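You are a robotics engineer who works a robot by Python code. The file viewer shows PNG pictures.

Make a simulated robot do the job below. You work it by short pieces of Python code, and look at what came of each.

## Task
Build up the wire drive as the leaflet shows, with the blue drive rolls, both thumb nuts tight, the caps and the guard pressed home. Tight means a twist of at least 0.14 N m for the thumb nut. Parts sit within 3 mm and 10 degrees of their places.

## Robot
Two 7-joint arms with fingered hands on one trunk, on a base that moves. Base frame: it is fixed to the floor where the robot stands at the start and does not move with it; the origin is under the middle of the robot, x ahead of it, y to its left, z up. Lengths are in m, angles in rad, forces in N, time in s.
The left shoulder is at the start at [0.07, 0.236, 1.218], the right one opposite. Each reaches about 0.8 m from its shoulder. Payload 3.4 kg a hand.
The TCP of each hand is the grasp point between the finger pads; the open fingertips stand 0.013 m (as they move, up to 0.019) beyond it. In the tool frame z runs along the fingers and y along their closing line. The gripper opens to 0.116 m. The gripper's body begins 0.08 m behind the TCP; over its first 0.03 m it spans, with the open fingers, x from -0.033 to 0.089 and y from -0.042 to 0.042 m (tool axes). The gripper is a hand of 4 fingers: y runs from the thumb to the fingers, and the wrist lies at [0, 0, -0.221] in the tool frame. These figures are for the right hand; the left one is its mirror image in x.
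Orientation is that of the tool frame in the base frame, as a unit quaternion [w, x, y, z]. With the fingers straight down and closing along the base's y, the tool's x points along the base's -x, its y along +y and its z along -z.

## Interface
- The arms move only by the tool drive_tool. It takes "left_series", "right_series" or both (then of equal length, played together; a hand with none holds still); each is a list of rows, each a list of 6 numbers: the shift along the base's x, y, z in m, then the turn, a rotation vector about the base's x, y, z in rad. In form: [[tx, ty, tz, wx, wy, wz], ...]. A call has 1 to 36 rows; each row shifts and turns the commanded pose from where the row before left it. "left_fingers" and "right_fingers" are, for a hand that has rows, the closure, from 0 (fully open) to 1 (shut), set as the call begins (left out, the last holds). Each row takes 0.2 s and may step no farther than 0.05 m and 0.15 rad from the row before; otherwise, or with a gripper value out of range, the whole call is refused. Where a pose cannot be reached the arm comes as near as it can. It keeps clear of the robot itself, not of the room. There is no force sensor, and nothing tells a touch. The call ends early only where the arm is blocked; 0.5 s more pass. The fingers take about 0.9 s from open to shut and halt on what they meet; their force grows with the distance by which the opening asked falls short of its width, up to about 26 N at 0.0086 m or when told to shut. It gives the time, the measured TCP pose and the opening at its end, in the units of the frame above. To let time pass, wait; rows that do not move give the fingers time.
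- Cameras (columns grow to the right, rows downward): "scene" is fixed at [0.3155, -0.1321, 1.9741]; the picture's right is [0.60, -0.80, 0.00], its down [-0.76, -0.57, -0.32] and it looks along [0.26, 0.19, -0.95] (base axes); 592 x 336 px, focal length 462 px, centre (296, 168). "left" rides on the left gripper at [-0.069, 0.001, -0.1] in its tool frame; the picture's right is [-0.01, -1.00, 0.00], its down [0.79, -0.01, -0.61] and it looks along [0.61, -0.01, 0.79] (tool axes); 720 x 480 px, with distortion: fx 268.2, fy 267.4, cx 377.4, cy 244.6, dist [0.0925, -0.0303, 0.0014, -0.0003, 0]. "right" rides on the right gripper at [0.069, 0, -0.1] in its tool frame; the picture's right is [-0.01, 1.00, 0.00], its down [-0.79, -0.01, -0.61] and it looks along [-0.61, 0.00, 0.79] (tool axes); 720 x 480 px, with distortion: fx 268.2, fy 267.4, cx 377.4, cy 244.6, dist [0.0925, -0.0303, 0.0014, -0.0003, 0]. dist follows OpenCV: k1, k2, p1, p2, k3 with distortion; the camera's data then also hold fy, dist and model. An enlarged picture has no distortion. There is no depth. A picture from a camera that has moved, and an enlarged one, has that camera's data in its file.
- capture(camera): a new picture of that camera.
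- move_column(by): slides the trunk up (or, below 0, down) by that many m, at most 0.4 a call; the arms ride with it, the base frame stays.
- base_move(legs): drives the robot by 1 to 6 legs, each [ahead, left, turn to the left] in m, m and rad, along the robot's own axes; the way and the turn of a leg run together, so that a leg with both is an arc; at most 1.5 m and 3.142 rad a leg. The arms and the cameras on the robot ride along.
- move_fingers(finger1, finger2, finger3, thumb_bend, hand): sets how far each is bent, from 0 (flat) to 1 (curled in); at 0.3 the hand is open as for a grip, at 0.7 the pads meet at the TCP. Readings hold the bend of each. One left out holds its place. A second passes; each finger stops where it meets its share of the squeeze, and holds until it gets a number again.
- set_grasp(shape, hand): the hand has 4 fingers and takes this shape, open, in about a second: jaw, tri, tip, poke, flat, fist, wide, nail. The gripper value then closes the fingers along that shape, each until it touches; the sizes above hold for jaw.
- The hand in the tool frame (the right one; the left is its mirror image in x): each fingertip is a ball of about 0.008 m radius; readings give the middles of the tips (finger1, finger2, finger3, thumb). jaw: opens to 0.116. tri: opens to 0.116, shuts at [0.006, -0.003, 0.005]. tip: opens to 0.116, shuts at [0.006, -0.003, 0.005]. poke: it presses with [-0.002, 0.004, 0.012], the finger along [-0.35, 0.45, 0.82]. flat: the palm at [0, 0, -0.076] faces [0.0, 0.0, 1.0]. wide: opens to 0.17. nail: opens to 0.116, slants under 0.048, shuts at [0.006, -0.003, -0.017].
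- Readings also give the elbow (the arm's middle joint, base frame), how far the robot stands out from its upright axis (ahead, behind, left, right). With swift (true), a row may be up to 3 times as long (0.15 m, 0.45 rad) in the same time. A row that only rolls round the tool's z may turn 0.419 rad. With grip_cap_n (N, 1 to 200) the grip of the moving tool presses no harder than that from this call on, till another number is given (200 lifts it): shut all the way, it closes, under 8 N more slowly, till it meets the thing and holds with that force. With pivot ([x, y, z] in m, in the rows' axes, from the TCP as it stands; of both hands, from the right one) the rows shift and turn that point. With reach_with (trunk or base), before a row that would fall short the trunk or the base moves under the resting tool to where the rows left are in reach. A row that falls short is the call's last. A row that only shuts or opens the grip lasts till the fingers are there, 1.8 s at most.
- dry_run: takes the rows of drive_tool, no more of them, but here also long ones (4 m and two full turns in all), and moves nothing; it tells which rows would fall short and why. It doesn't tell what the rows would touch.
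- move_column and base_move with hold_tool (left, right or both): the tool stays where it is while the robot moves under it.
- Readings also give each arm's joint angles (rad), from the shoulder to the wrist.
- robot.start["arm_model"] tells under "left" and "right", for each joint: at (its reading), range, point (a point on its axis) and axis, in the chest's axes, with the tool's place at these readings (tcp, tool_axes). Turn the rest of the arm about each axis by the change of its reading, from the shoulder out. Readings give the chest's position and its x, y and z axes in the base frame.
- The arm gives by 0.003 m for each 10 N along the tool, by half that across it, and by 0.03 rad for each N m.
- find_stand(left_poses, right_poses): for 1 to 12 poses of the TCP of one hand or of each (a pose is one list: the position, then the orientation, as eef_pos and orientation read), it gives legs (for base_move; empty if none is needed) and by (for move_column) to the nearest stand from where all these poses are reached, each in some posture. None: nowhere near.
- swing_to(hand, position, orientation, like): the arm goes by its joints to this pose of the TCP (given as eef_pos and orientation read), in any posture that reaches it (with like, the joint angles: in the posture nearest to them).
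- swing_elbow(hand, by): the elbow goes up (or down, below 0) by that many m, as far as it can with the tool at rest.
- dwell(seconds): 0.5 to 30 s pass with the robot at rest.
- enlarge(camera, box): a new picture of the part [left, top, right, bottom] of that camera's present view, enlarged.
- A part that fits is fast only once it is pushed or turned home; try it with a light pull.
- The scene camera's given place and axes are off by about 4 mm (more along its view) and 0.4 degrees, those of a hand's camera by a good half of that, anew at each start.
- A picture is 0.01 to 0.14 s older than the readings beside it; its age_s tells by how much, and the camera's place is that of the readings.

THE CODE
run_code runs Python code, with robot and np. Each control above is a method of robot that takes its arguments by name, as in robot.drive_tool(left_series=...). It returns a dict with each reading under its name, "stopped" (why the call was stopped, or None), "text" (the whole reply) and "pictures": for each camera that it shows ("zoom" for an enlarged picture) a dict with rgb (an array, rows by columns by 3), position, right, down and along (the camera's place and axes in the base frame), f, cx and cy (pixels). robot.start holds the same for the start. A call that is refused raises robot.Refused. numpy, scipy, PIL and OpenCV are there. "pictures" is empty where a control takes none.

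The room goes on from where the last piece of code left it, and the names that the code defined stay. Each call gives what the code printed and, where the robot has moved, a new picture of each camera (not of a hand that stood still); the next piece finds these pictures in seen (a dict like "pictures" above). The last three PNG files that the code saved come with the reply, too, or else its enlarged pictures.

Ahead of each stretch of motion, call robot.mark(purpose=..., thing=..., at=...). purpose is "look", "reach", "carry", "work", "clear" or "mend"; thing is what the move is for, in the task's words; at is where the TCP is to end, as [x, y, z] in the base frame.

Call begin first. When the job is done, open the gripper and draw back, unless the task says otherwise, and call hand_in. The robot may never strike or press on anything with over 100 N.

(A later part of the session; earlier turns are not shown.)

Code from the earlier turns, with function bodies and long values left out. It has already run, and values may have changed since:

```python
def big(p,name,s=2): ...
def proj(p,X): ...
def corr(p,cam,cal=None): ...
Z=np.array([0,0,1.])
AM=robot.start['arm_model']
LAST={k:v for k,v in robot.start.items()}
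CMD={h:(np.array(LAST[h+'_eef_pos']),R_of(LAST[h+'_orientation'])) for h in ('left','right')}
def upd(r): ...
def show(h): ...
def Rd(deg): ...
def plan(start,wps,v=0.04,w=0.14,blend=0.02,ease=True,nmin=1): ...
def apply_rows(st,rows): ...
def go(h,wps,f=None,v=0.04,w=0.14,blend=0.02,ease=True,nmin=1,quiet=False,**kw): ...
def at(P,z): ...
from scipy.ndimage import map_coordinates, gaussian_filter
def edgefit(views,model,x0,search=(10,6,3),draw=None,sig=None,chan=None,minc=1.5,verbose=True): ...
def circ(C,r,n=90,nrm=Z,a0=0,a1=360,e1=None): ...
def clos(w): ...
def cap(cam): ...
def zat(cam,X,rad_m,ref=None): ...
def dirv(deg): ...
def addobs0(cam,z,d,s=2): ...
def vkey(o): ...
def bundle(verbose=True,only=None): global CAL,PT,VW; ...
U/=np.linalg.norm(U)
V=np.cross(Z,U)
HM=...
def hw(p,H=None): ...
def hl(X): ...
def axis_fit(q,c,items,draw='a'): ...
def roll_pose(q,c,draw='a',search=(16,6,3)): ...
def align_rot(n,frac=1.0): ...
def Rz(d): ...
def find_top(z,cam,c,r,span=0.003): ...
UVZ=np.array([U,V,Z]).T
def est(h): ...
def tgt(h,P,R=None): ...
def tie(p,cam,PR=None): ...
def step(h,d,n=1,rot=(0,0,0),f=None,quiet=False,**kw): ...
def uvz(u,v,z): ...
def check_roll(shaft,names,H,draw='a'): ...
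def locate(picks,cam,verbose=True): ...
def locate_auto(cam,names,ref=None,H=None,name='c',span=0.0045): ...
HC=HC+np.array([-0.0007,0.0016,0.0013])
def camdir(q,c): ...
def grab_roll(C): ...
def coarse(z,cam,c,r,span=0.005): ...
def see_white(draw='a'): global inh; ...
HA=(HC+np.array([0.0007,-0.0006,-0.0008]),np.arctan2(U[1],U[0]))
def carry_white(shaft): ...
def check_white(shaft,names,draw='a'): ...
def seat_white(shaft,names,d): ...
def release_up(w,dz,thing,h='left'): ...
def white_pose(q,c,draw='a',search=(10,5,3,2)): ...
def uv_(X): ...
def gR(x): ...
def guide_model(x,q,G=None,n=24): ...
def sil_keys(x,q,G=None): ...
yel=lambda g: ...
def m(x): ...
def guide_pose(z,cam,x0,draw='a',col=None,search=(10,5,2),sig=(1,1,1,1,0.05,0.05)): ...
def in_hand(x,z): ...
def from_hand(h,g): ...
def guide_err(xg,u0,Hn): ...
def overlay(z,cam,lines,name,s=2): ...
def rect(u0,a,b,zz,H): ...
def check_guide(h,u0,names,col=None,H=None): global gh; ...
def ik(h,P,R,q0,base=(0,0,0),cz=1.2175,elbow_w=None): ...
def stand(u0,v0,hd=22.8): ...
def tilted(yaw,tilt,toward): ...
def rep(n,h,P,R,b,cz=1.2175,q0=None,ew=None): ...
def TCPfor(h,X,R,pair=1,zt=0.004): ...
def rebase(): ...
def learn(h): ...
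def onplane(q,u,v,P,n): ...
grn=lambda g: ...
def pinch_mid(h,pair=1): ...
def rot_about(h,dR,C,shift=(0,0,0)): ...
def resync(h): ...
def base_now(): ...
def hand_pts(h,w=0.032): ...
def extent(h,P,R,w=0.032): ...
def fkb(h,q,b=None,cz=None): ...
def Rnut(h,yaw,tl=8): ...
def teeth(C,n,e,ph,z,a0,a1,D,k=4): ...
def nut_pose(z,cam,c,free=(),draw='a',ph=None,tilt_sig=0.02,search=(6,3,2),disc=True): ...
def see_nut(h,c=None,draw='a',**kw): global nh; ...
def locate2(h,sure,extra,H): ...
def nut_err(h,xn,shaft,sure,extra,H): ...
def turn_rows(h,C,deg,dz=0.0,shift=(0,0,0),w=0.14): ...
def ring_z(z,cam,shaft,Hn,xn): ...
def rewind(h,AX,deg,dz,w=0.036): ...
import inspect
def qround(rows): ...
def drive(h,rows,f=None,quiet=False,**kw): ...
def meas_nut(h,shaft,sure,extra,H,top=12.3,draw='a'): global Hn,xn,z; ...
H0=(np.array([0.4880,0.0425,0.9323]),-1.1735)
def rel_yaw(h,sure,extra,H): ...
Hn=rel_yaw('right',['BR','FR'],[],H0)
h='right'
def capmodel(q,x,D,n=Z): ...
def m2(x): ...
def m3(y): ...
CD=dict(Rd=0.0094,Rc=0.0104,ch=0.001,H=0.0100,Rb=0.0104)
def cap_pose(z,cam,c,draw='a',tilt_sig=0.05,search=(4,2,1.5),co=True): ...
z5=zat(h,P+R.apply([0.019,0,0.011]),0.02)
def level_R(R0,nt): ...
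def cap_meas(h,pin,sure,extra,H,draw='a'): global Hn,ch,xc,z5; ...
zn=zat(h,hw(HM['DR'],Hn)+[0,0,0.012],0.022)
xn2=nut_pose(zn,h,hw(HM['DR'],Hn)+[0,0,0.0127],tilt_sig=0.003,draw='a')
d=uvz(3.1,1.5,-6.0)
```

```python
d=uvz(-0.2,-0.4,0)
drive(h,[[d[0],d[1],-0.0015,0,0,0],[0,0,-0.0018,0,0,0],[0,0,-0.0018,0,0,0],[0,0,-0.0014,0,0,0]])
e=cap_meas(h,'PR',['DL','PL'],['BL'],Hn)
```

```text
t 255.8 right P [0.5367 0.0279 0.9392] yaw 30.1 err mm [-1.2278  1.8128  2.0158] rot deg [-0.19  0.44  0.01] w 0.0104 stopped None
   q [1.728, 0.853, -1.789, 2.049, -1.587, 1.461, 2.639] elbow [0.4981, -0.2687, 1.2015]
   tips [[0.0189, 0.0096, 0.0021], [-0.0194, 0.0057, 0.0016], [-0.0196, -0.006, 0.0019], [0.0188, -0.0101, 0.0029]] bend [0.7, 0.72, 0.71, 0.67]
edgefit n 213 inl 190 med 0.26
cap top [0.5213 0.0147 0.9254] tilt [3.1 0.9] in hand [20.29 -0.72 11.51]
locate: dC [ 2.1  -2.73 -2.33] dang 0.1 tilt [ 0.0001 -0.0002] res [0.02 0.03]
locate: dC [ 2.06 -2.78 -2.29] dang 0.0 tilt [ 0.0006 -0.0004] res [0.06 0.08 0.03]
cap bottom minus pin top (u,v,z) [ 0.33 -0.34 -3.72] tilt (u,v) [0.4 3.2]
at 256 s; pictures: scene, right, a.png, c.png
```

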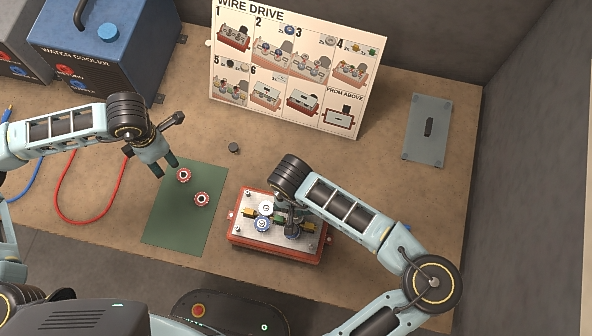

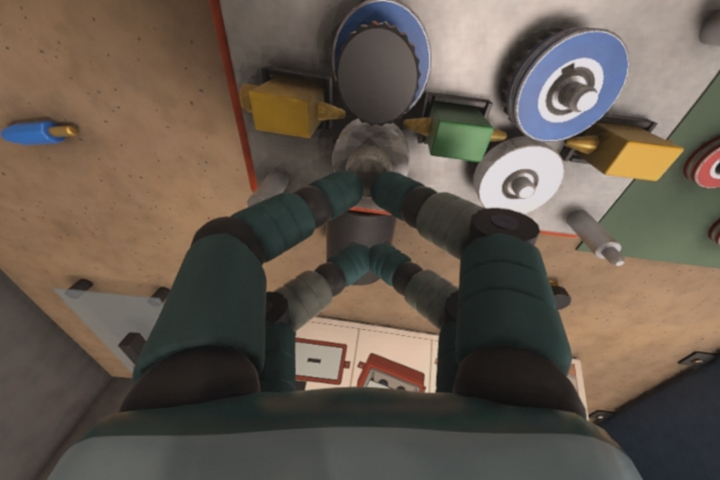

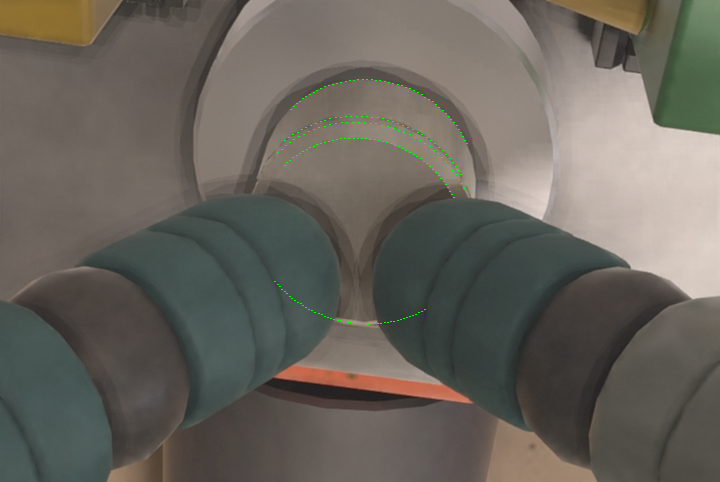

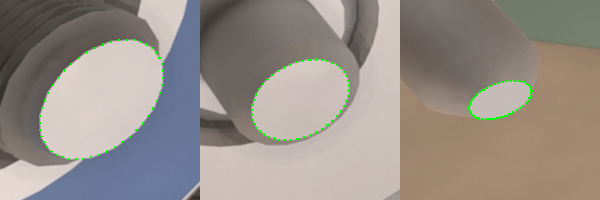

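```python
robot.mark(purpose='work',thing='cap',at=[float(v) for v in est(h)[0]-[0,0,0.007]])
d=uvz(-0.1,-0.2,0)
drive(h,[[d[0],d[1],-0.0015,0,0,0],[0,0,-0.0015,0,0,0],[0,0,-0.0012,0,0,0],[0,0,-0.0010,0,0,0]])
e=cap_meas(h,'PR',['DL','PL'],['BL'],Hn)
```

```text
t 257.0 right P [0.5347 0.0278 0.9374] yaw 30.1 err mm [-3.0278  1.7128  5.4158] rot deg [-0.19  0.44  0.01] w 0.0107 stopped None
   q [1.721, 0.853, -1.792, 2.047, -1.593, 1.456, 2.637] elbow [0.4979, -0.2691, 1.1989]
   tips [[0.0189, 0.0096, 0.0021], [-0.0194, 0.0057, 0.0016], [-0.0196, -0.006, 0.0019], [0.0188, -0.0101, 0.0029]] bend [0.7, 0.72, 0.71, 0.67]
edgefit n 223 inl 207 med 0.28
cap top [0.5211 0.0149 0.9203] tilt [ 0.4 -0.2] in hand [20.21 -0.61 11.47]
locate: dC [ 2.33 -2.6  -4.26] dang 0.11 tilt [ 0.0001 -0.0003] res [0.03 0.03]
locate: dC [ 2.26 -2.64 -4.29] dang -0.03 tilt [ 0.0007 -0.0004] res [0.06 0.09 0.04]
cap bottom minus pin top (u,v,z) [ 0.18 -0.17 -6.88] tilt (u,v) [0.4 0.3]
at 257 s; pictures: scene, right, a.png, c.png
```

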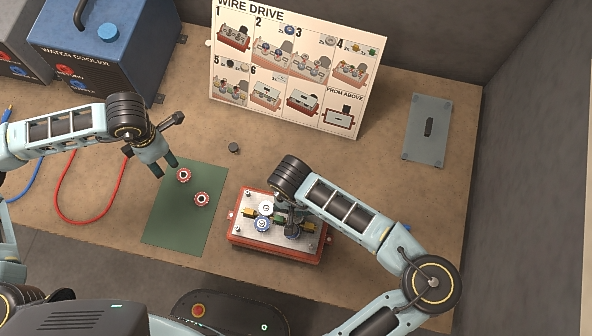

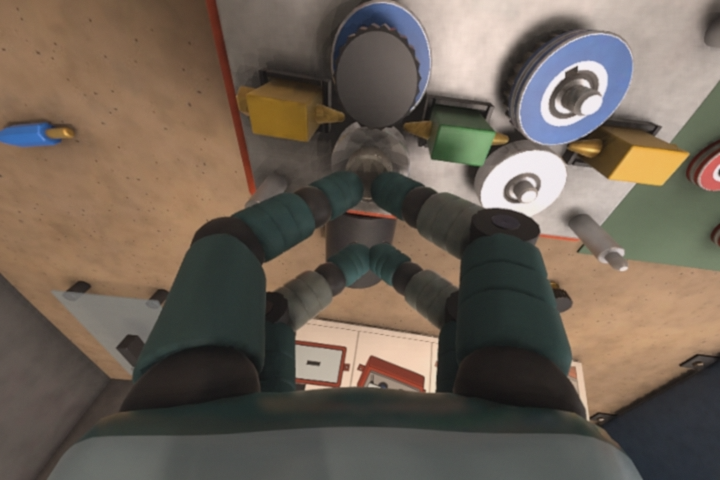

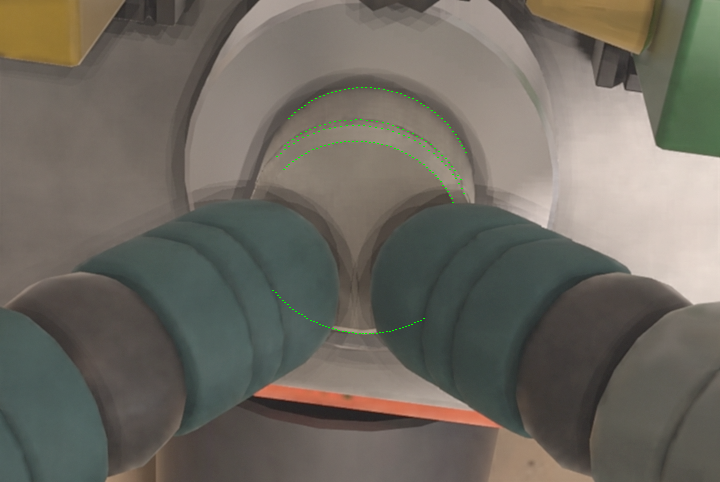

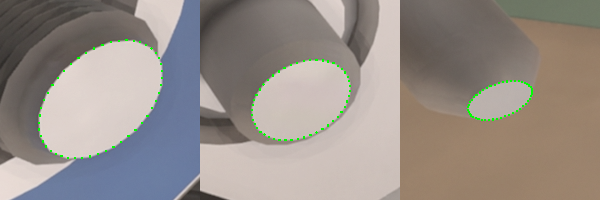

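```python
drive(h,[[0,0,-0.0015,0,0,0],[0,0,-0.0015,0,0,0],[0,0,-0.001,0,0,0],[0]*6])
e=cap_meas(h,'PR',['DL','PL'],['BL'],(Hn[0]-[0,0,0.003],Hn[1]))
```

```text
t 257.8 right P [0.5345 0.0279 0.9371] yaw 30.1 err mm [-3.2278  1.8128  9.1158] rot deg [-0.27  0.3   0.01] w 0.0112 stopped None
   q [1.717, 0.853, -1.792, 2.046, -1.597, 1.456, 2.637] elbow [0.4971, -0.2714, 1.2001]
   tips [[0.0189, 0.0096, 0.0021], [-0.0194, 0.0057, 0.0016], [-0.0196, -0.006, 0.0019], [0.0188, -0.0101, 0.0029]] bend [0.7, 0.72, 0.71, 0.66]
edgefit n 220 inl 203 med 0.28
cap top [0.5212 0.0147 0.9166] tilt [ 0.1 -0.5] in hand [20.13 -0.79 11.15]
locate: dC [ 2.51 -2.68 -7.95] dang 0.12 tilt [ 0.0001 -0.0003] res [0.03 0.03]
locate: dC [ 2.45 -2.74 -7.92] dang 0.0 tilt [ 0.0003 -0.0003] res [0.05 0.07 0.02]
cap bottom minus pin top (u,v,z) [ 0.16 -0.16 -6.93] tilt (u,v) [ 0.5 -0.1]
at 258 s; pictures: scene, a.png, c.png
```

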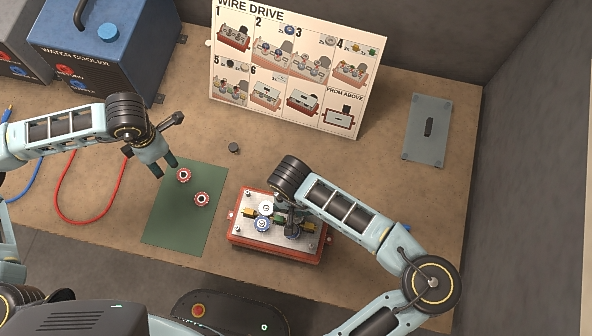

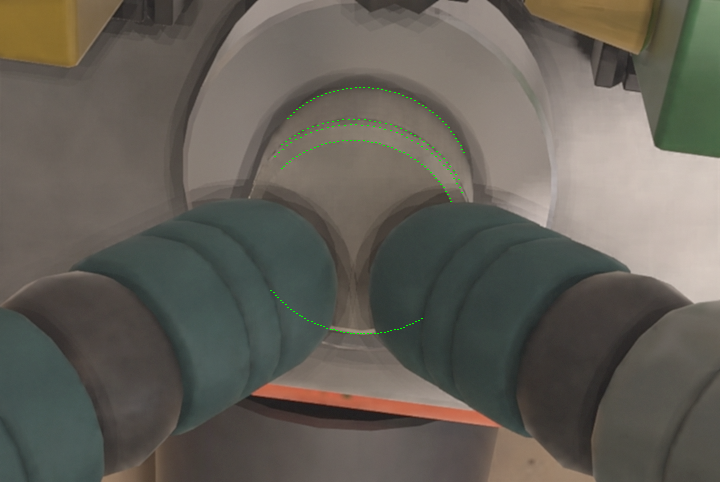

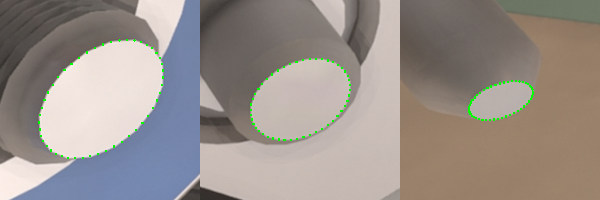

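```python
drive(h,[[0,0,0.003,0,0,0],[0,0,0.003,0,0,0],[0,0,0.0015,0,0,0],[0,0,0.001,0,0,0]])
e=cap_meas(h,'PR',['DL','PL'],['BL'],(Hn[0]+[0,0,0.0065],Hn[1]))
```

```text
t 258.8 right P [0.5347 0.0278 0.9377] yaw 30.0 err mm [-3.0278  1.7128  1.2158] rot deg [-0.16  0.32 -0.1 ] w 0.0101 stopped None
   q [1.721, 0.853, -1.789, 2.051, -1.595, 1.459, 2.641] elbow [0.4971, -0.2714, 1.2001]
   tips [[0.0189, 0.0096, 0.0021], [-0.0194, 0.0057, 0.0016], [-0.0196, -0.006, 0.0019], [0.0188, -0.0101, 0.0029]] bend [0.7, 0.72, 0.71, 0.67]
edgefit n 217 inl 195 med 0.28
cap top [0.5209 0.015  0.9247] tilt [ 0.  -0.3] in hand [20.31 -0.47 11.49]
locate: dC [ 2.29 -2.44 -0.03] dang 0.07 tilt [ 0.0001 -0.0002] res [0.02 0.02]
locate: dC [ 2.26 -2.5  -0.  ] dang -0.02 tilt [ 0.0005 -0.0003] res [0.05 0.06 0.03]
cap bottom minus pin top (u,v,z) [ 0.18 -0.27 -6.72] tilt (u,v) [ 0.3 -0.1]
at 259 s; pictures: scene, a.png, c.png
```

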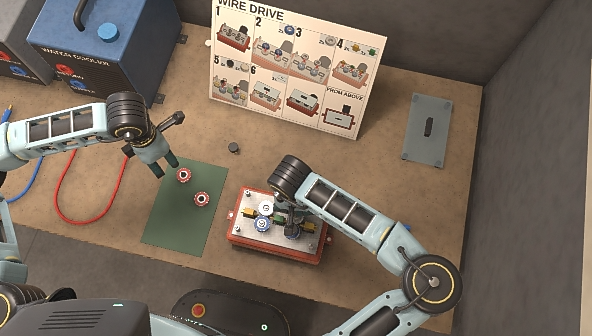

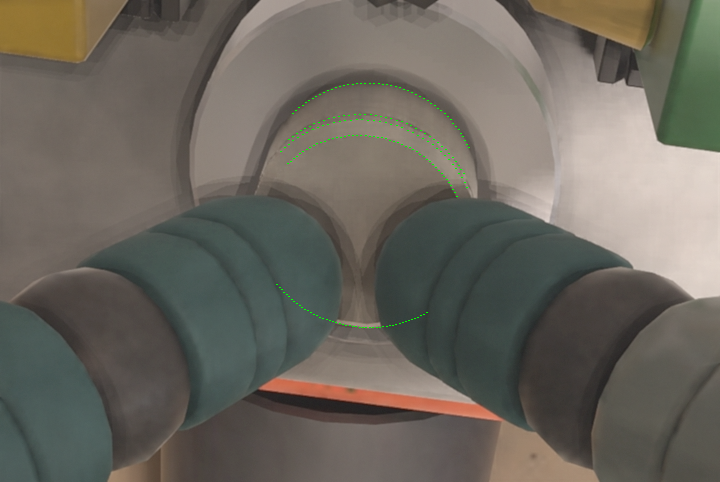

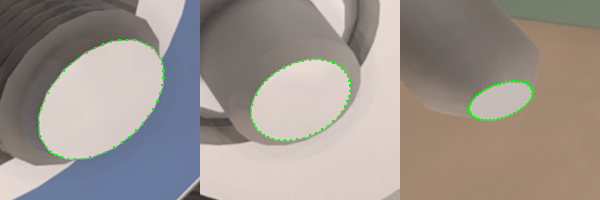

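```python
drive(h,[[0,0,0.0007,0,0,0],[0,0,0.0006,0,0,0]])
e=cap_meas(h,'PR',['DL','PL'],['BL'],(Hn[0]+[0,0,0.0006],Hn[1]))
```

```text
t 259.8 right P [0.5385 0.0278 0.9401] yaw 30.2 err mm [0.7722 1.7128 2.3158] rot deg [0.03 0.03 0.14] w 0.0066 stopped None
   q [1.726, 0.855, -1.785, 2.051, -1.592, 1.463, 2.639] elbow [0.4963, -0.2693, 1.2012]
   tips [[0.0192, 0.0073, 0.0031], [-0.0188, 0.0089, 0.0035], [-0.0187, -0.008, 0.0034], [0.0194, -0.0102, 0.0039]] bend [0.7, 0.7, 0.7, 0.68]
edgefit n 215 inl 199 med 0.27
cap top [0.5193 0.0141 0.9241] tilt [-0.7 -0.6] in hand [22.3  -0.22 13.28]
locate: dC [ 1.06 -3.1  -2.02] dang 0.1 tilt [ 0.0001 -0.0002] res [0.02 0.03]
locate: dC [ 1.   -3.1  -2.07] dang -0.01 tilt [ 0.0007 -0.0004] res [0.07 0.09 0.04]
cap bottom minus pin top (u,v,z) [ 0.25 -0.62 -5.31] tilt (u,v) [ 0.3 -0.8]
at 260 s; pictures: scene, right, a.png, c.png
```

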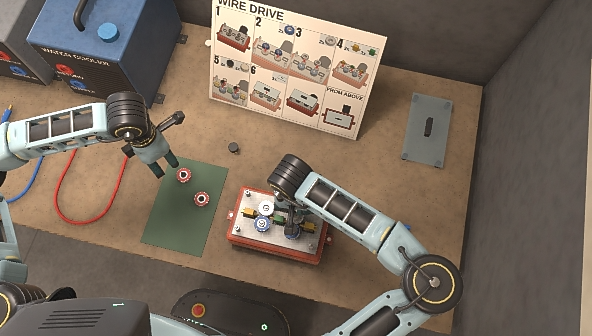

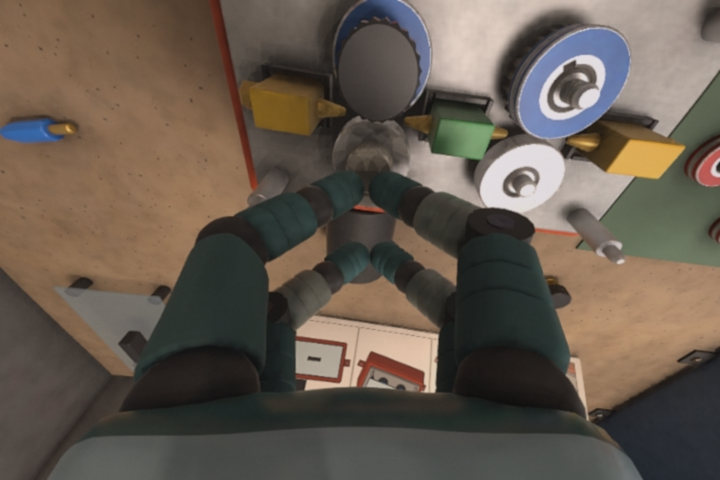

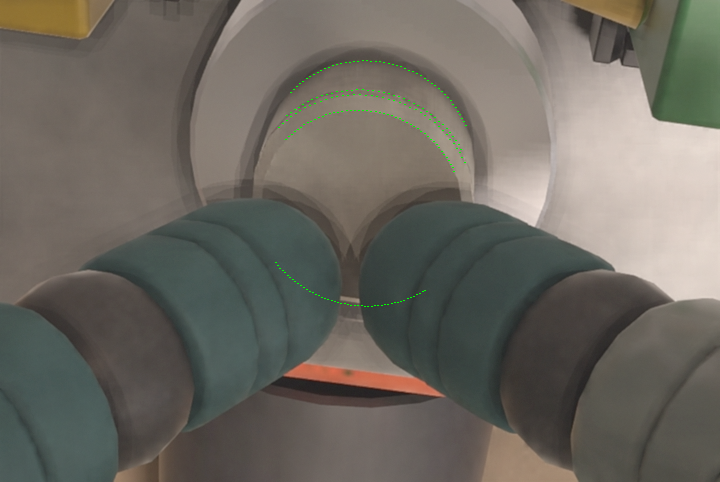

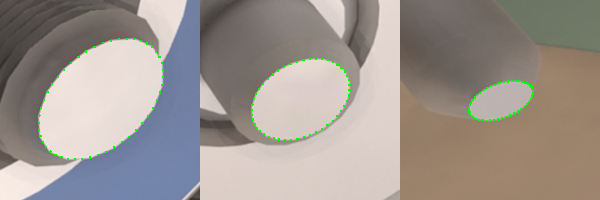

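```python
def cap_axis(z,cam,pin,Hn,off=(0.17,-0.17),draw='a',far=True):
    q=corr(z,cam); c0=hw(HM[pin],Hn)+uvz(off[0],off[1],0); e=camdir(q,c0)
    def m(x):
        C=c0+[0,0,x[0]]+x[1]*np.cross(Z,e); D=CD; n=Z
        M=[(circ(C,D['Rd'],50,n,-65,65,e),0),(circ(C-D['H']*n,D['Rb'],50,n,-65,65,e),0),(circ(C-D['ch']*n,D['Rc'],40,n,-65,65,e),0),(circ(C-0.0020*n,0.0105,40,n,-50,50,e),0)]
        if far: M.append((circ(C-D['ch']*n,D['Rc'],50,n,125,235,e),0))
        return M
    im=gaussian_filter(z['rgb'].astype(float),(1,1,0)); G=np.sqrt((np.gradient(im,axis=0)**2+np.gradient(im,axis=1)**2).sum(2)); G=gaussian_filter(np.minimum(G,4),0.8)
    zs_=np.arange(0.001,0.009,0.0001); sc=[map_coordinates(G,(proj(q,np.vstack([a for a,_ in m([t,0])]))-.5).T[::-1],order=1).mean() for t in zs_]
    x=edgefit([q],m,[zs_[np.argmax(sc)],0],search=(3,2),draw=draw,minc=0.4); print('cap bottom minus pin top',round((x[0]-CD['H'])*1000,2),'side',round(x[1]*1000,2))
    # the same against the roll's rim
    r0=hw((HM[pin][0],19,-18.8),Hn)
    return x
x=cap_axis(z5,h,'PR',Hn,far=False)
```

```text
edgefit n 179 inl 151 med 0.31
cap bottom minus pin top -6.84 side 0.11
at 260 s; pictures: a.png
```

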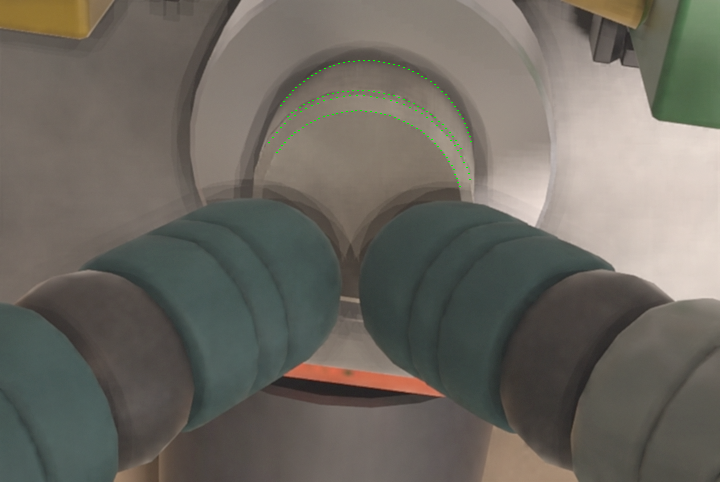

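```python
def drive2(rl,rr,fl=None,fr=None,**kw):
    n=max(len(rl),len(rr)); assert n<=36
    rl=qround(list(rl)+[[0]*6]*(n-len(rl))); rr=qround(list(rr)+[[0]*6]*(n-len(rr)))
    a=dict(left_series=rl,right_series=rr)
    if fl is not None: a['left_fingers']=float(fl)
    if fr is not None: a['right_fingers']=float(fr)
    r=upd(robot.drive_tool(**a,**kw)); CMD['left']=apply_rows(CMD['left'],rl); CMD['right']=apply_rows(CMD['right'],rr)
    odd=[l for l in r['text'].split('\n') if 'short' in l or 'block' in l or 'stopp' in l]
    if r['stopped'] or odd:
        print('!!',r['stopped'],odd); show('left'); show('right'); resync('left'); resync('right'); raise RuntimeError('move cut short')
    show('left'); show('right'); return r
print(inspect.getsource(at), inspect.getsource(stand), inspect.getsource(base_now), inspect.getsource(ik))
bn=base_now(); cz=LAST['chest position'][2]; print(bn,cz)
qr=LAST['right_joint angles']
for u_,v_,z_ in [(0.40,0.52,1.0),(0.38,0.58,1.0),(0.42,0.60,1.0),(0.45,0.62,0.98)]:
    rep(str((u_,v_)),'right',at(u_,v_,z_),Rd(25),bn,cz,qr)
N1=np.array([0.5813,0.267,0.8425])
ql=LAST['left_joint angles']
for yw in (60,80,100,120):
    R_=Rnut('left',yw); P_=TCPfor('left',N1-[0,0,0.0062],R_); rep(str(yw),'left',P_,R_,bn,cz,ql); print(np.round(extent('left',P_,R_,0.04),3))
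```

```text
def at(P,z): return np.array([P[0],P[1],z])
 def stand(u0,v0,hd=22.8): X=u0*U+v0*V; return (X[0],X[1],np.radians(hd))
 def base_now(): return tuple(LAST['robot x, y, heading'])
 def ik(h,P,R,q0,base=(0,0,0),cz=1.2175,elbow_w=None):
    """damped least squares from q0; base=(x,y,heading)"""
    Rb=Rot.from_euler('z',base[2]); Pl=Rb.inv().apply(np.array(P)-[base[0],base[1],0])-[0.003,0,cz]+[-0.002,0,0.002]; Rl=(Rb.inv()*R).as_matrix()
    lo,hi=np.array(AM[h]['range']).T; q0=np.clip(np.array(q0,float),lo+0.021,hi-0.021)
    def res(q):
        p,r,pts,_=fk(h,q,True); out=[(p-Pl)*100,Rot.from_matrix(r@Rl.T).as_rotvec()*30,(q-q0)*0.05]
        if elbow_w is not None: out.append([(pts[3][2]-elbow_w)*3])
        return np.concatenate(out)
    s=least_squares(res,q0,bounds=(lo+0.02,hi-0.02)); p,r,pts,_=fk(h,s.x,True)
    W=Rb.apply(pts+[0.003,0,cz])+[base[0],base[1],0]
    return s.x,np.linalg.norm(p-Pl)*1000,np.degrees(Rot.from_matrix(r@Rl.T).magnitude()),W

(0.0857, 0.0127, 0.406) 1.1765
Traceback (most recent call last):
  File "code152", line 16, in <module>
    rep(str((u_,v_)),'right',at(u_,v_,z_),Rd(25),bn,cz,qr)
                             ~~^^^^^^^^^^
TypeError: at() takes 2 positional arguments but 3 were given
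at 260 s; pictures: none, as the robot has not moved
```

```python
def W_(u,v,z): return u*U+v*V+z*Z
for u_,v_,z_ in [(0.40,0.52,1.0),(0.38,0.58,1.0),(0.42,0.60,1.0),(0.45,0.62,0.98)]:
    rep(str((u_,v_)),'right',W_(u_,v_,z_),Rd(25),bn,cz,qr)
N1=np.array([0.5813,0.267,0.8425])
ql=LAST['left_joint angles']
for yw in (60,80,100,120):
    R_=Rnut('left',yw); P_=TCPfor('left',N1-[0,0,0.0062],R_); rep(str(yw),'left',P_,R_,bn,cz,ql); print(np.round(extent('left',P_,R_,0.04),3))
print(np.array(AM['left']['range']))
print(uv_(np.array(LAST['right_elbow'])),uv_(np.array(LAST['left_elbow'])))
```

```text
(0.4, 0.52) [ 1.83  1.37 -1.72  1.86 -1.49  1.66  2.03] err 0.0 mm 0.0 deg elbow uvz [0.519 0.239 1.194]
(0.38, 0.58) [ 1.8   1.14 -1.73  1.61 -1.47  1.62  2.  ] err 0.0 mm 0.0 deg elbow uvz [0.492 0.295 1.205]
(0.42, 0.6) [ 1.79  1.11 -1.73  1.43 -1.48  1.62  1.85] err 0.0 mm 0.0 deg elbow uvz [0.488 0.302 1.205]
(0.45, 0.62) [ 1.74  1.06 -1.75  1.25 -1.48  1.58  1.73] err 0.0 mm 0.0 deg elbow uvz [0.48  0.315 1.2  ]
60         [ 1.33  0.13 -1.54  0.93 -1.62  1.45 -0.14] err 0.0 mm 0.0 deg elbow uvz [-0.224  0.419  1.112]
[ 0.054 -0.093  0.721  0.826]
80         [ 1.32  0.15 -1.53  0.97 -1.64  1.41  0.22] err 0.0 mm 0.0 deg elbow uvz [-0.231  0.418  1.11 ]
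[ 0.048 -0.105  0.711  0.826]
100        [ 1.31  0.17 -1.51  1.01 -1.68  1.37  0.59] err 0.0 mm 0.0 deg elbow uvz [-0.236  0.417  1.108]
[ 0.036 -0.11   0.707  0.826]
120        [ 1.29  0.19 -1.48  1.04 -1.75  1.35  0.96] err 0.0 mm 0.0 deg elbow uvz [-0.24   0.416  1.104]
[ 0.032 -0.11   0.709  0.826]
[[-1.1519  2.9671]
 [-0.4014  2.5656]
 [-2.5656  2.5656]
 [ 0.0349  2.5133]
 [-2.8623  2.8623]
 [-2.0071  2.0071]
 [-3.002   3.002 ]]
[0.4407 0.3531 1.2012] [-0.394   0.3567  1.1822]
at 260 s; pictures: none, as the robot has not moved
```

```python
Rp=Rnut('left',100); Pg=TCPfor('left',N1-[0,0,0.0062],Rp)
P0,R0=CMD['left']
wl=[tgt('left',Pg+[-0.015,0.005,0.085],Rnut('left',92)),tgt('left',Pg+[0,0,0.045],Rp)]
rl=plan(CMD['left'],wl,0.03,0.14,0.02)
P1,R1=CMD['right']
wr=[(P1+[0,0,0.045],R1),tgt('right',W_(0.38,0.58,1.0),Rd(25))]
rr=[[0,0,0.001,0,0,0],[0,0,0.003,0,0,0]]+plan((P1+[0,0,0.004],R1),wr,0.025,0.1,0.025)
print(len(rl),len(rr))
print(robot.dry_run(left_series=rl)['text'][:60],robot.dry_run(right_series=rr)['text'][:60])
robot.mark(purpose='reach',thing='thumb nut',at=[float(v) for v in Pg])
drive2(rl,rr,fl=clos(0.040),fr=clos(0.040),grip_cap_n=200)
learn('left'); learn('right')
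zn=zat('left',N1-[0,0,0.006],0.025); xn=nut_pose(zn,'left',N1,tilt_sig=0.003)
zs_=zat('scene',HC,0.12); big(zs_,'b',1.6)
```

```text
17 14
every row is in reach
left fingertips at the last pose, as n every row is in reach
right fingertips at the last pose, as 
t 264.5 left P [0.5832 0.249  0.8866] yaw 99.8 err mm [-1.3 -0.  -1.3] rot deg [ 0.27 -0.03 -0.24] w 0.0402 stopped None
   q [1.41, 0.199, -1.515, 1.073, -1.614, 1.435, 0.628] elbow [0.2908, 0.3898, 1.1282]
   tips [[-0.0195, 0.0282, 0.0044], [0.0197, 0.0275, 0.004], [0.0192, -0.0276, 0.0046], [-0.0187, -0.0277, 0.0052]] bend [0.56, 0.56, 0.57, 0.56]
t 264.5 right P [ 0.6836 -0.1231  1.0003] yaw 25.2 err mm [1.3722 2.0128 0.8158] rot deg [0.2  0.16 0.18] w 0.0396 stopped None
   q [1.861, 1.121, -1.785, 1.583, -1.442, 1.614, 1.99] elbow [0.4599, -0.3338, 1.2078]
   tips [[0.0178, 0.0275, 0.005], [-0.0198, 0.0287, 0.0048], [-0.0197, -0.0287, 0.0055], [0.0185, -0.028, 0.005]] bend [0.56, 0.56, 0.56, 0.56]
edgefit n 223 inl 204 med 0.17
nut top [0.5817 0.2682 0.8441] tilt deg [-0.    0.13] phase 10.0 {}
at 265 s; pictures: scene, right, left, a.png, b.png
```

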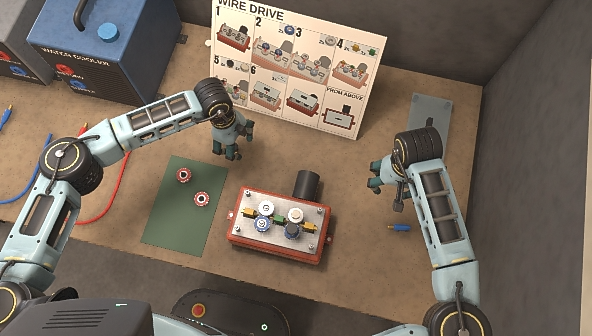

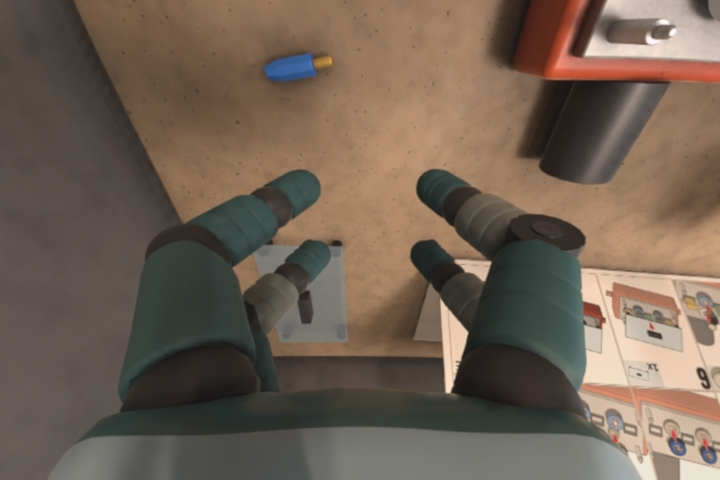

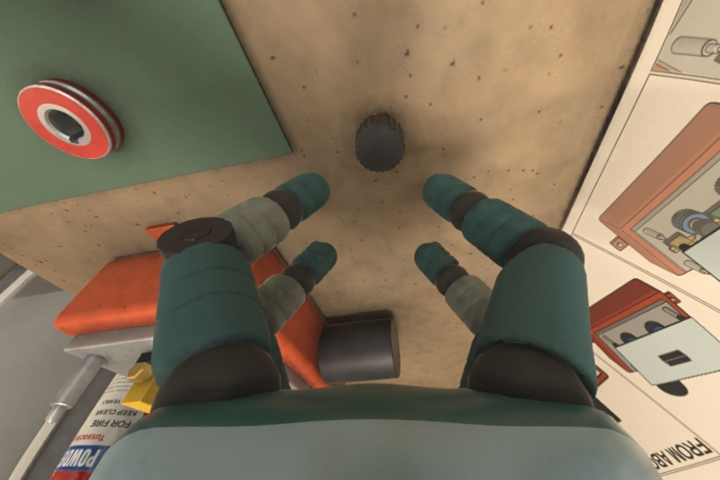

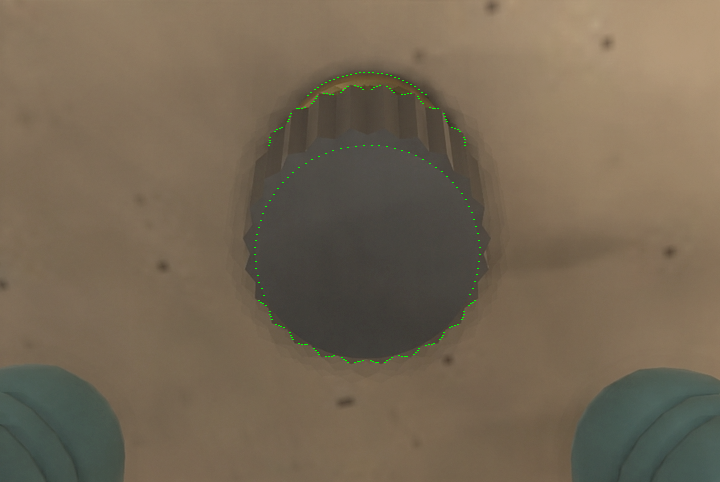

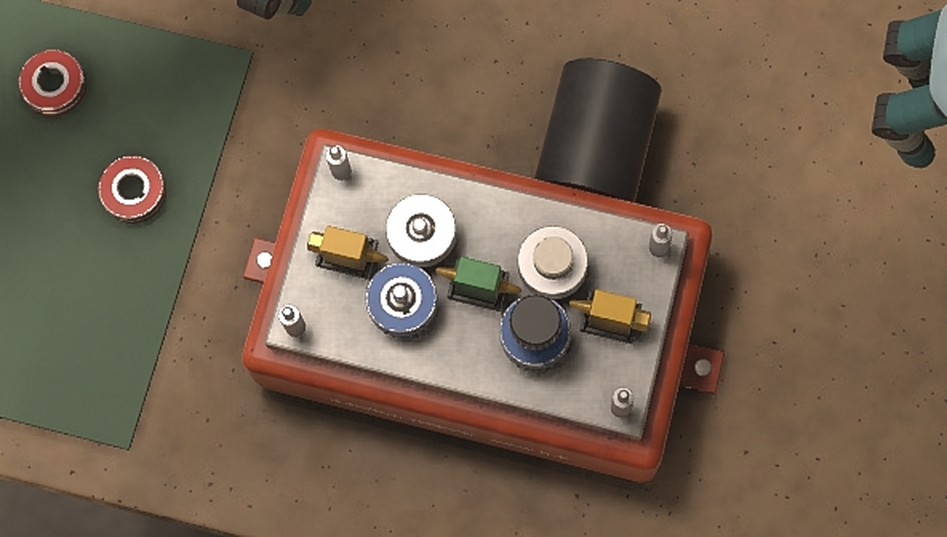

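```python
h='left'
N1=xn[:3].copy()
Pg=N1-Rp.apply([-0.0183,0,-0.0022]); print(Pg)
go(h,[tgt(h,Pg+[0,0,0.018],Rp),tgt(h,Pg,Rp)],v=0.013,blend=0.008)
nh=(np.array([-0.0183,0,-0.002]),np.array([0,0,-1.]))
xn,z=see_nut(h,c=N1,tilt_sig=0.003)
```

```text
[0.5849 0.2501 0.8445]
t 266.3 left P [0.5854 0.2495 0.8447] yaw 99.8 err mm [-0.2 -0.6 -0.4] rot deg [ 0.27 -0.03 -0.24] w 0.0402 stopped None
   q [1.344, 0.166, -1.545, 0.998, -1.642, 1.361, 0.586] elbow [0.2888, 0.3787, 1.1096]
   tips [[-0.0195, 0.0282, 0.0044], [0.0197, 0.0275, 0.004], [0.0192, -0.0276, 0.0046], [-0.0187, -0.0277, 0.0052]] bend [0.56, 0.56, 0.57, 0.56]
edgefit n 224 inl 180 med 0.47
nut top [0.5811 0.2687 0.8438] tilt deg [ 0.05 -0.53] phase 11.0 {}
in hand [-18.8754   0.5737  -1.9205] phase minus hand yaw 1.2
at 266 s; pictures: scene, left, a.png
```

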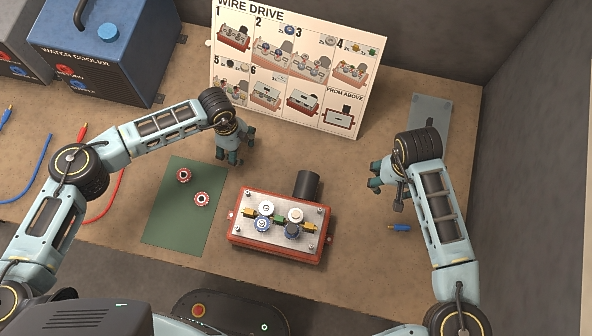

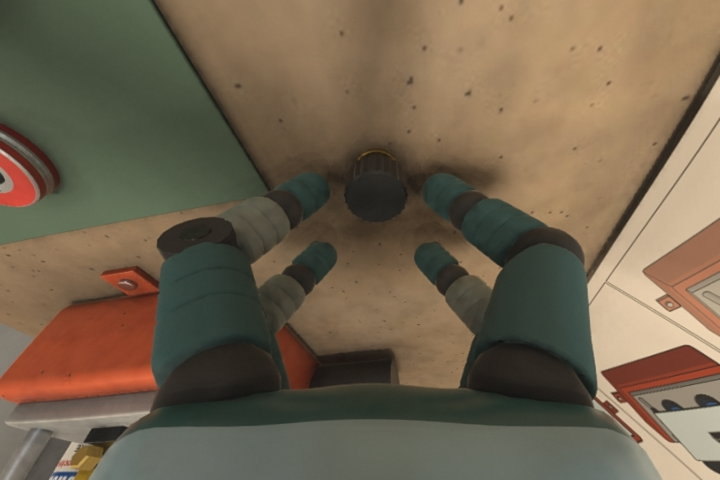

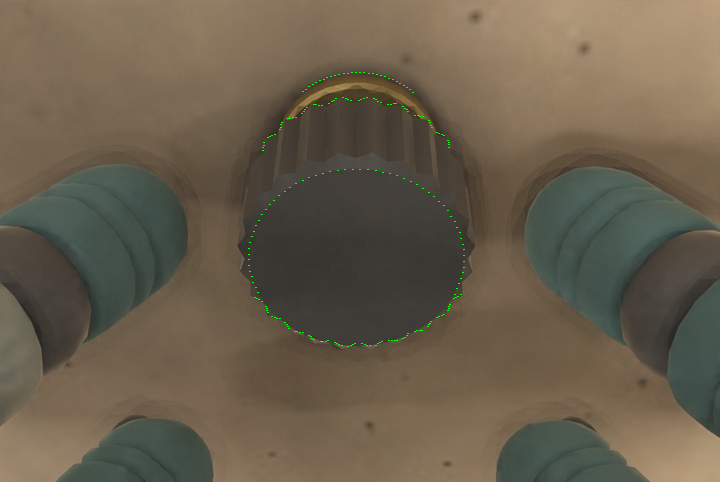

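```python
drive(h,[[0]*6],f=clos(0.010),grip_cap_n=200)
xn,z=see_nut(h,c=N1-[0,0,0.0005],search=(8,4,2))
```

```text
t 267.5 left P [0.5855 0.2493 0.8448] yaw 99.8 err mm [-0.1 -0.8 -0.3] rot deg [ 0.27 -0.03 -0.24] w 0.0209 stopped None
   q [1.344, 0.166, -1.545, 0.998, -1.644, 1.361, 0.586] elbow [0.2888, 0.3787, 1.1096]
   tips [[-0.0184, 0.0181, 0.0052], [0.0185, 0.0052, -0.0012], [0.0184, -0.005, -0.0014], [-0.0191, -0.016, 0.0021]] bend [0.63, 0.73, 0.73, 0.62]
edgefit n 223 inl 188 med 0.27
nut top [0.581  0.2685 0.8435] tilt deg [1.43 0.58] phase 12.5 {}
in hand [-18.7857   0.7313  -1.5915] phase minus hand yaw 2.7
at 268 s; pictures: scene, left, a.png
```

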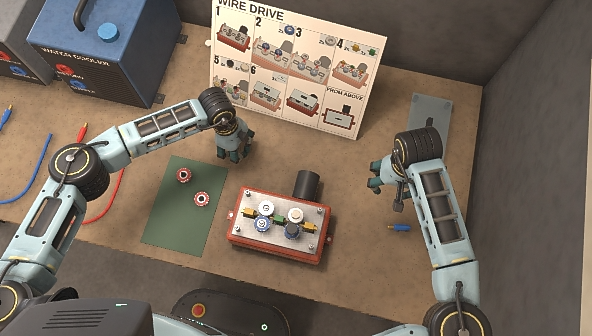

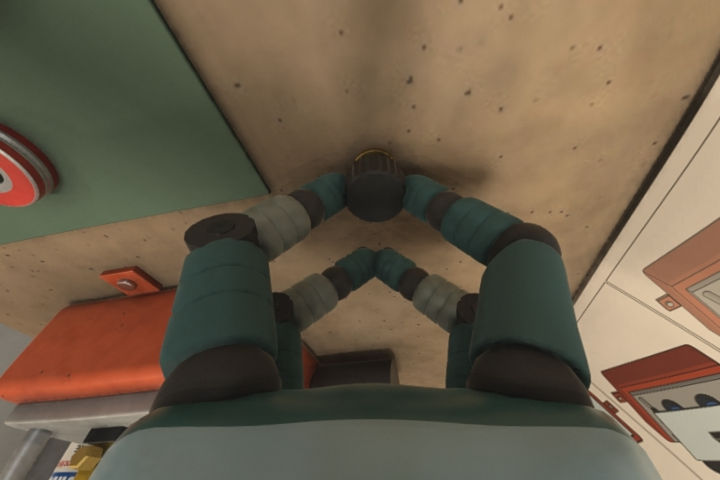

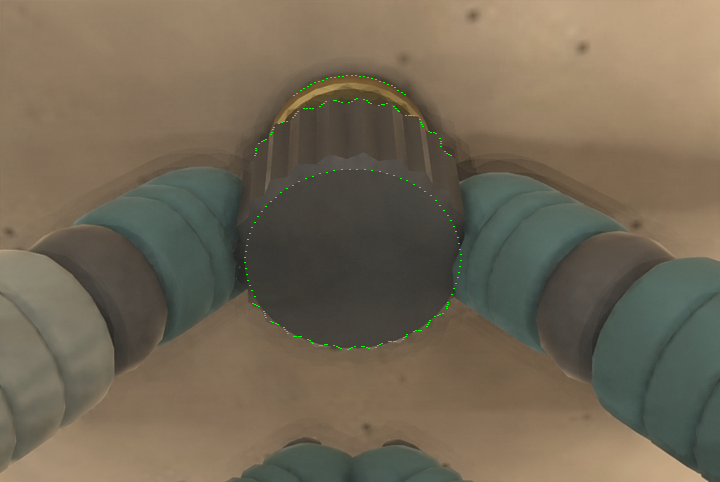

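```python
DLtop=hw(HM['DL'],HA); print(DLtop)
ql=LAST['left_joint angles']
for yw in (175,185,195,90,0,-90,-135,-145,-155):
    R_=Rnut('left',yw); P_=DLtop+[0,0,0.02]-R_.apply(nh[0]); q=rep(str(yw),'left',P_,R_,bn,cz,list(ql[:6])+[np.radians(yw-20)] )
```

```text
[0.4566 0.0688 0.9258]
175        [ 1.54  0.03 -1.57  1.67 -1.73  1.52  2.72] err 0.0 mm 0.0 deg elbow uvz [-0.197  0.426  1.168]
185        [ 1.55  0.03 -1.58  1.67 -1.73  1.53  2.9 ] err 0.0 mm 0.0 deg elbow uvz [-0.195  0.426  1.17 ]
195        [ 1.22 -0.02 -1.31  1.66 -2.05  1.84  2.98] err 0.0 mm 0.0 deg elbow uvz [-0.183  0.411  1.092]
90         [ 1.47  0.04 -1.51  1.64 -1.61  1.5   1.18] err 0.0 mm 0.0 deg elbow uvz [-0.2    0.425  1.153]
0          [ 1.5  -0.02 -1.53  1.55 -1.51  1.66 -0.4 ] err 0.0 mm 0.0 deg elbow uvz [-0.184  0.424  1.159]
-90        [ 1.57 -0.03 -1.59  1.59 -1.62  1.68 -1.93] err 0.0 mm 0.0 deg elbow uvz [-0.18   0.425  1.175]
-135       [ 1.57 -0.   -1.6   1.64 -1.7   1.61 -2.69] err 0.0 mm 0.0 deg elbow uvz [-0.187  0.425  1.176]
-145       [ 1.56  0.   -1.59  1.65 -1.71  1.59 -2.86] err 0.0 mm 0.0 deg elbow uvz [-0.189  0.426  1.175]
-155       [ 1.74 -0.   -1.74  1.68 -1.57  1.4  -2.98] err 4.3 mm 1.1 deg elbow uvz [-0.188  0.422  1.219]
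at 268 s; pictures: none, as the robot has not moved
```

```python
Rq=Rnut('left',178)
Ph=DLtop+[0,0,0.025+0.007]-Rq.apply(nh[0]); print(Ph)
P0,R0=CMD[h]
wps=[(P0+[0,0,0.05],R0),tgt(h,np.r_[0.85*P0[:2]+0.15*Ph[:2],0.975],Rnut(h,115)),tgt(h,np.r_[0.15*P0[:2]+0.85*Ph[:2],0.988],Rnut(h,168)),tgt(h,Ph+[0,0,0.02],Rq),tgt(h,Ph,Rq)]
rows=plan(CMD[h],wps,0.03,0.13,0.025); print(len(rows))
print(robot.dry_run(left_series=rows)['text'][:60])
S=CMD[h]; out=[]
for r_ in rows:
    S=apply_rows(S,[r_]); out.append((S[0]+S[1].apply(nh[0])-HC)@UVZ*1000-[0,0,25])
print(np.round(out))
assert min(o[2] for o in out if abs(o[0])<125 and abs(o[1])<85 and np.hypot(o[0]+36,o[1]+19)>20)>12
robot.mark(purpose='carry',thing='thumb nut',at=[float(v) for v in Ph-[0,0,0.013]])
drive(h,rows); learn(h)
xn,z=see_nut(h,search=(8,4,2))
```

```text
[0.4754 0.0689 0.9588]
16
every row is in reach
left fingertips at the last pose, as n
[[-171.  174. -103.]
 [-170.  173.  -75.]
 [-167.  168.  -48.]
 [-161.  158.  -22.]
 [-154.  148.    4.]
 [-144.  131.   18.]
 [-132.  113.   20.]
 [-120.   95.   21.]
 [-107.   78.   23.]
 [ -95.   60.   25.]
 [ -82.   43.   26.]
 [ -69.   25.   28.]
 [ -55.    8.   28.]
 [ -41.  -11.   20.]
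 [ -35.  -18.    8.]
 [ -35.  -18.    1.]]
t 271.3 left P [0.4744 0.0663 0.9608] yaw 178.1 err mm [-1.7 -2.6  1.4] rot deg [0.14 0.2  0.06] w 0.0198 stopped None
   q [1.59, 0.021, -1.559, 1.665, -1.682, 1.534, 2.779] elbow [0.3152, 0.3456, 1.1786]
   tips [[-0.0186, 0.0175, 0.004], [0.0188, 0.0056, -0.0006], [0.0193, -0.0041, -0.0013], [-0.0191, -0.016, 0.0021]] bend [0.64, 0.72, 0.73, 0.63]
edgefit n 225 inl 209 med 0.18
nut top [0.4556 0.0671 0.9579] tilt deg [ 0.04 -0.98] phase 2.5 {}
in hand [-19.4401   1.5758  -1.1831] phase minus hand yaw 4.4
at 271 s; pictures: scene, left, a.png
```

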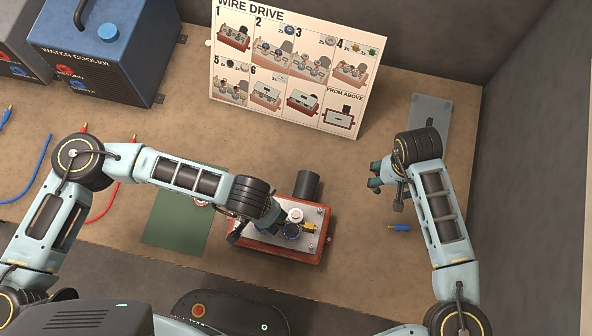

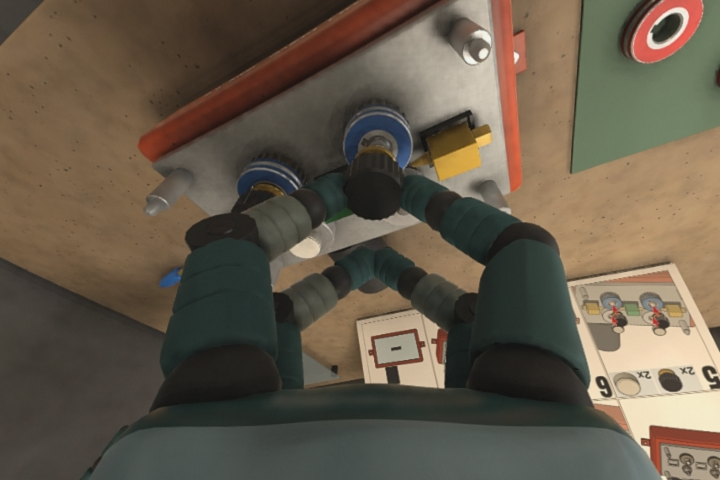

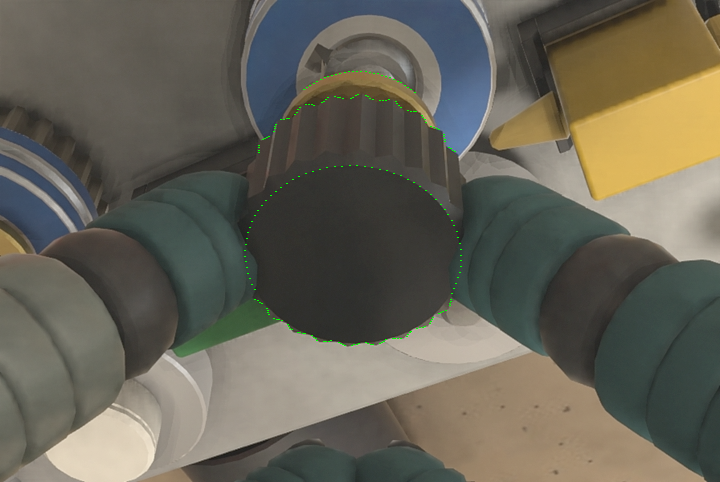

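```python
e,Hn=nut_err(h,xn,'DL',['FL','FR'],[],HA)
x=ring_z(z,h,'DL',Hn,xn); print('ring vs model',(x-hw((-36,-19,-18.8),Hn))@UVZ*1000)
_=locate_auto(h,['FL','FR'],None,Hn)
```

```text
locate: dC [ 1.54 -0.45 -0.93] dang 0.07 tilt [-0.0001 -0.    ] res [0. 0.]
nut bottom minus stud top (u,v,z) [ 0.587  -2.1837  8.0042]  top [ 0.9769 -2.3284 32.3042]
nut top minus roll top [ 1.0161 -2.0709 44.7529]  gap 20.45
ring vs model [-0.0392 -0.2576  0.0514]
locate: dC [ 1.54 -0.44 -0.91] dang 0.07 tilt [-0.0001 -0.    ] res [0. 0.]
at 271 s; pictures: c.png
```

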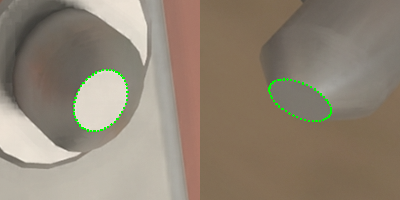

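```python
d=uvz(-0.6,2.1,-6.3)
drive(h,[[*(d*[0.6,0.6,0.3]),0,0,0],[*(d*[0.4,0.4,0.45]),0,0,0],[*(d*[0,0,0.25]),0,0,0]])
xn,z=see_nut(h); e,Hn=nut_err(h,xn,'DL',['FL','FR'],[],Hn); x=ring_z(z,h,'DL',Hn,xn)
```

```text
t 272.3 left P [0.477  0.0675 0.9528] yaw 178.1 err mm [-0.8 -2.8 -0.3] rot deg [0.14 0.2  0.06] w 0.0197 stopped None
   q [1.58, 0.024, -1.571, 1.662, -1.695, 1.52, 2.772] elbow [0.3133, 0.3463, 1.173]
   tips [[-0.0186, 0.0175, 0.004], [0.0188, 0.0056, -0.0006], [0.0193, -0.0041, -0.0013], [-0.0191, -0.016, 0.0021]] bend [0.64, 0.72, 0.73, 0.63]
edgefit n 224 inl 216 med 0.15
nut top [0.4574 0.0686 0.9515] tilt deg [-0.   -0.82] phase 2.5 {}
in hand [-19.4243   1.5082  -1.0939] phase minus hand yaw 4.5
locate: dC [ 1.3  -1.16  0.21] dang 0.09 tilt [-0.0001 -0.    ] res [0. 0.]
nut bottom minus stud top (u,v,z) [-0.6047  0.4806  0.477 ]  top [-0.2838  0.3437 24.777 ]
nut top minus roll top [-0.2187  0.6381 37.1543]  gap 12.85
at 272 s; pictures: scene, left, a.png
```

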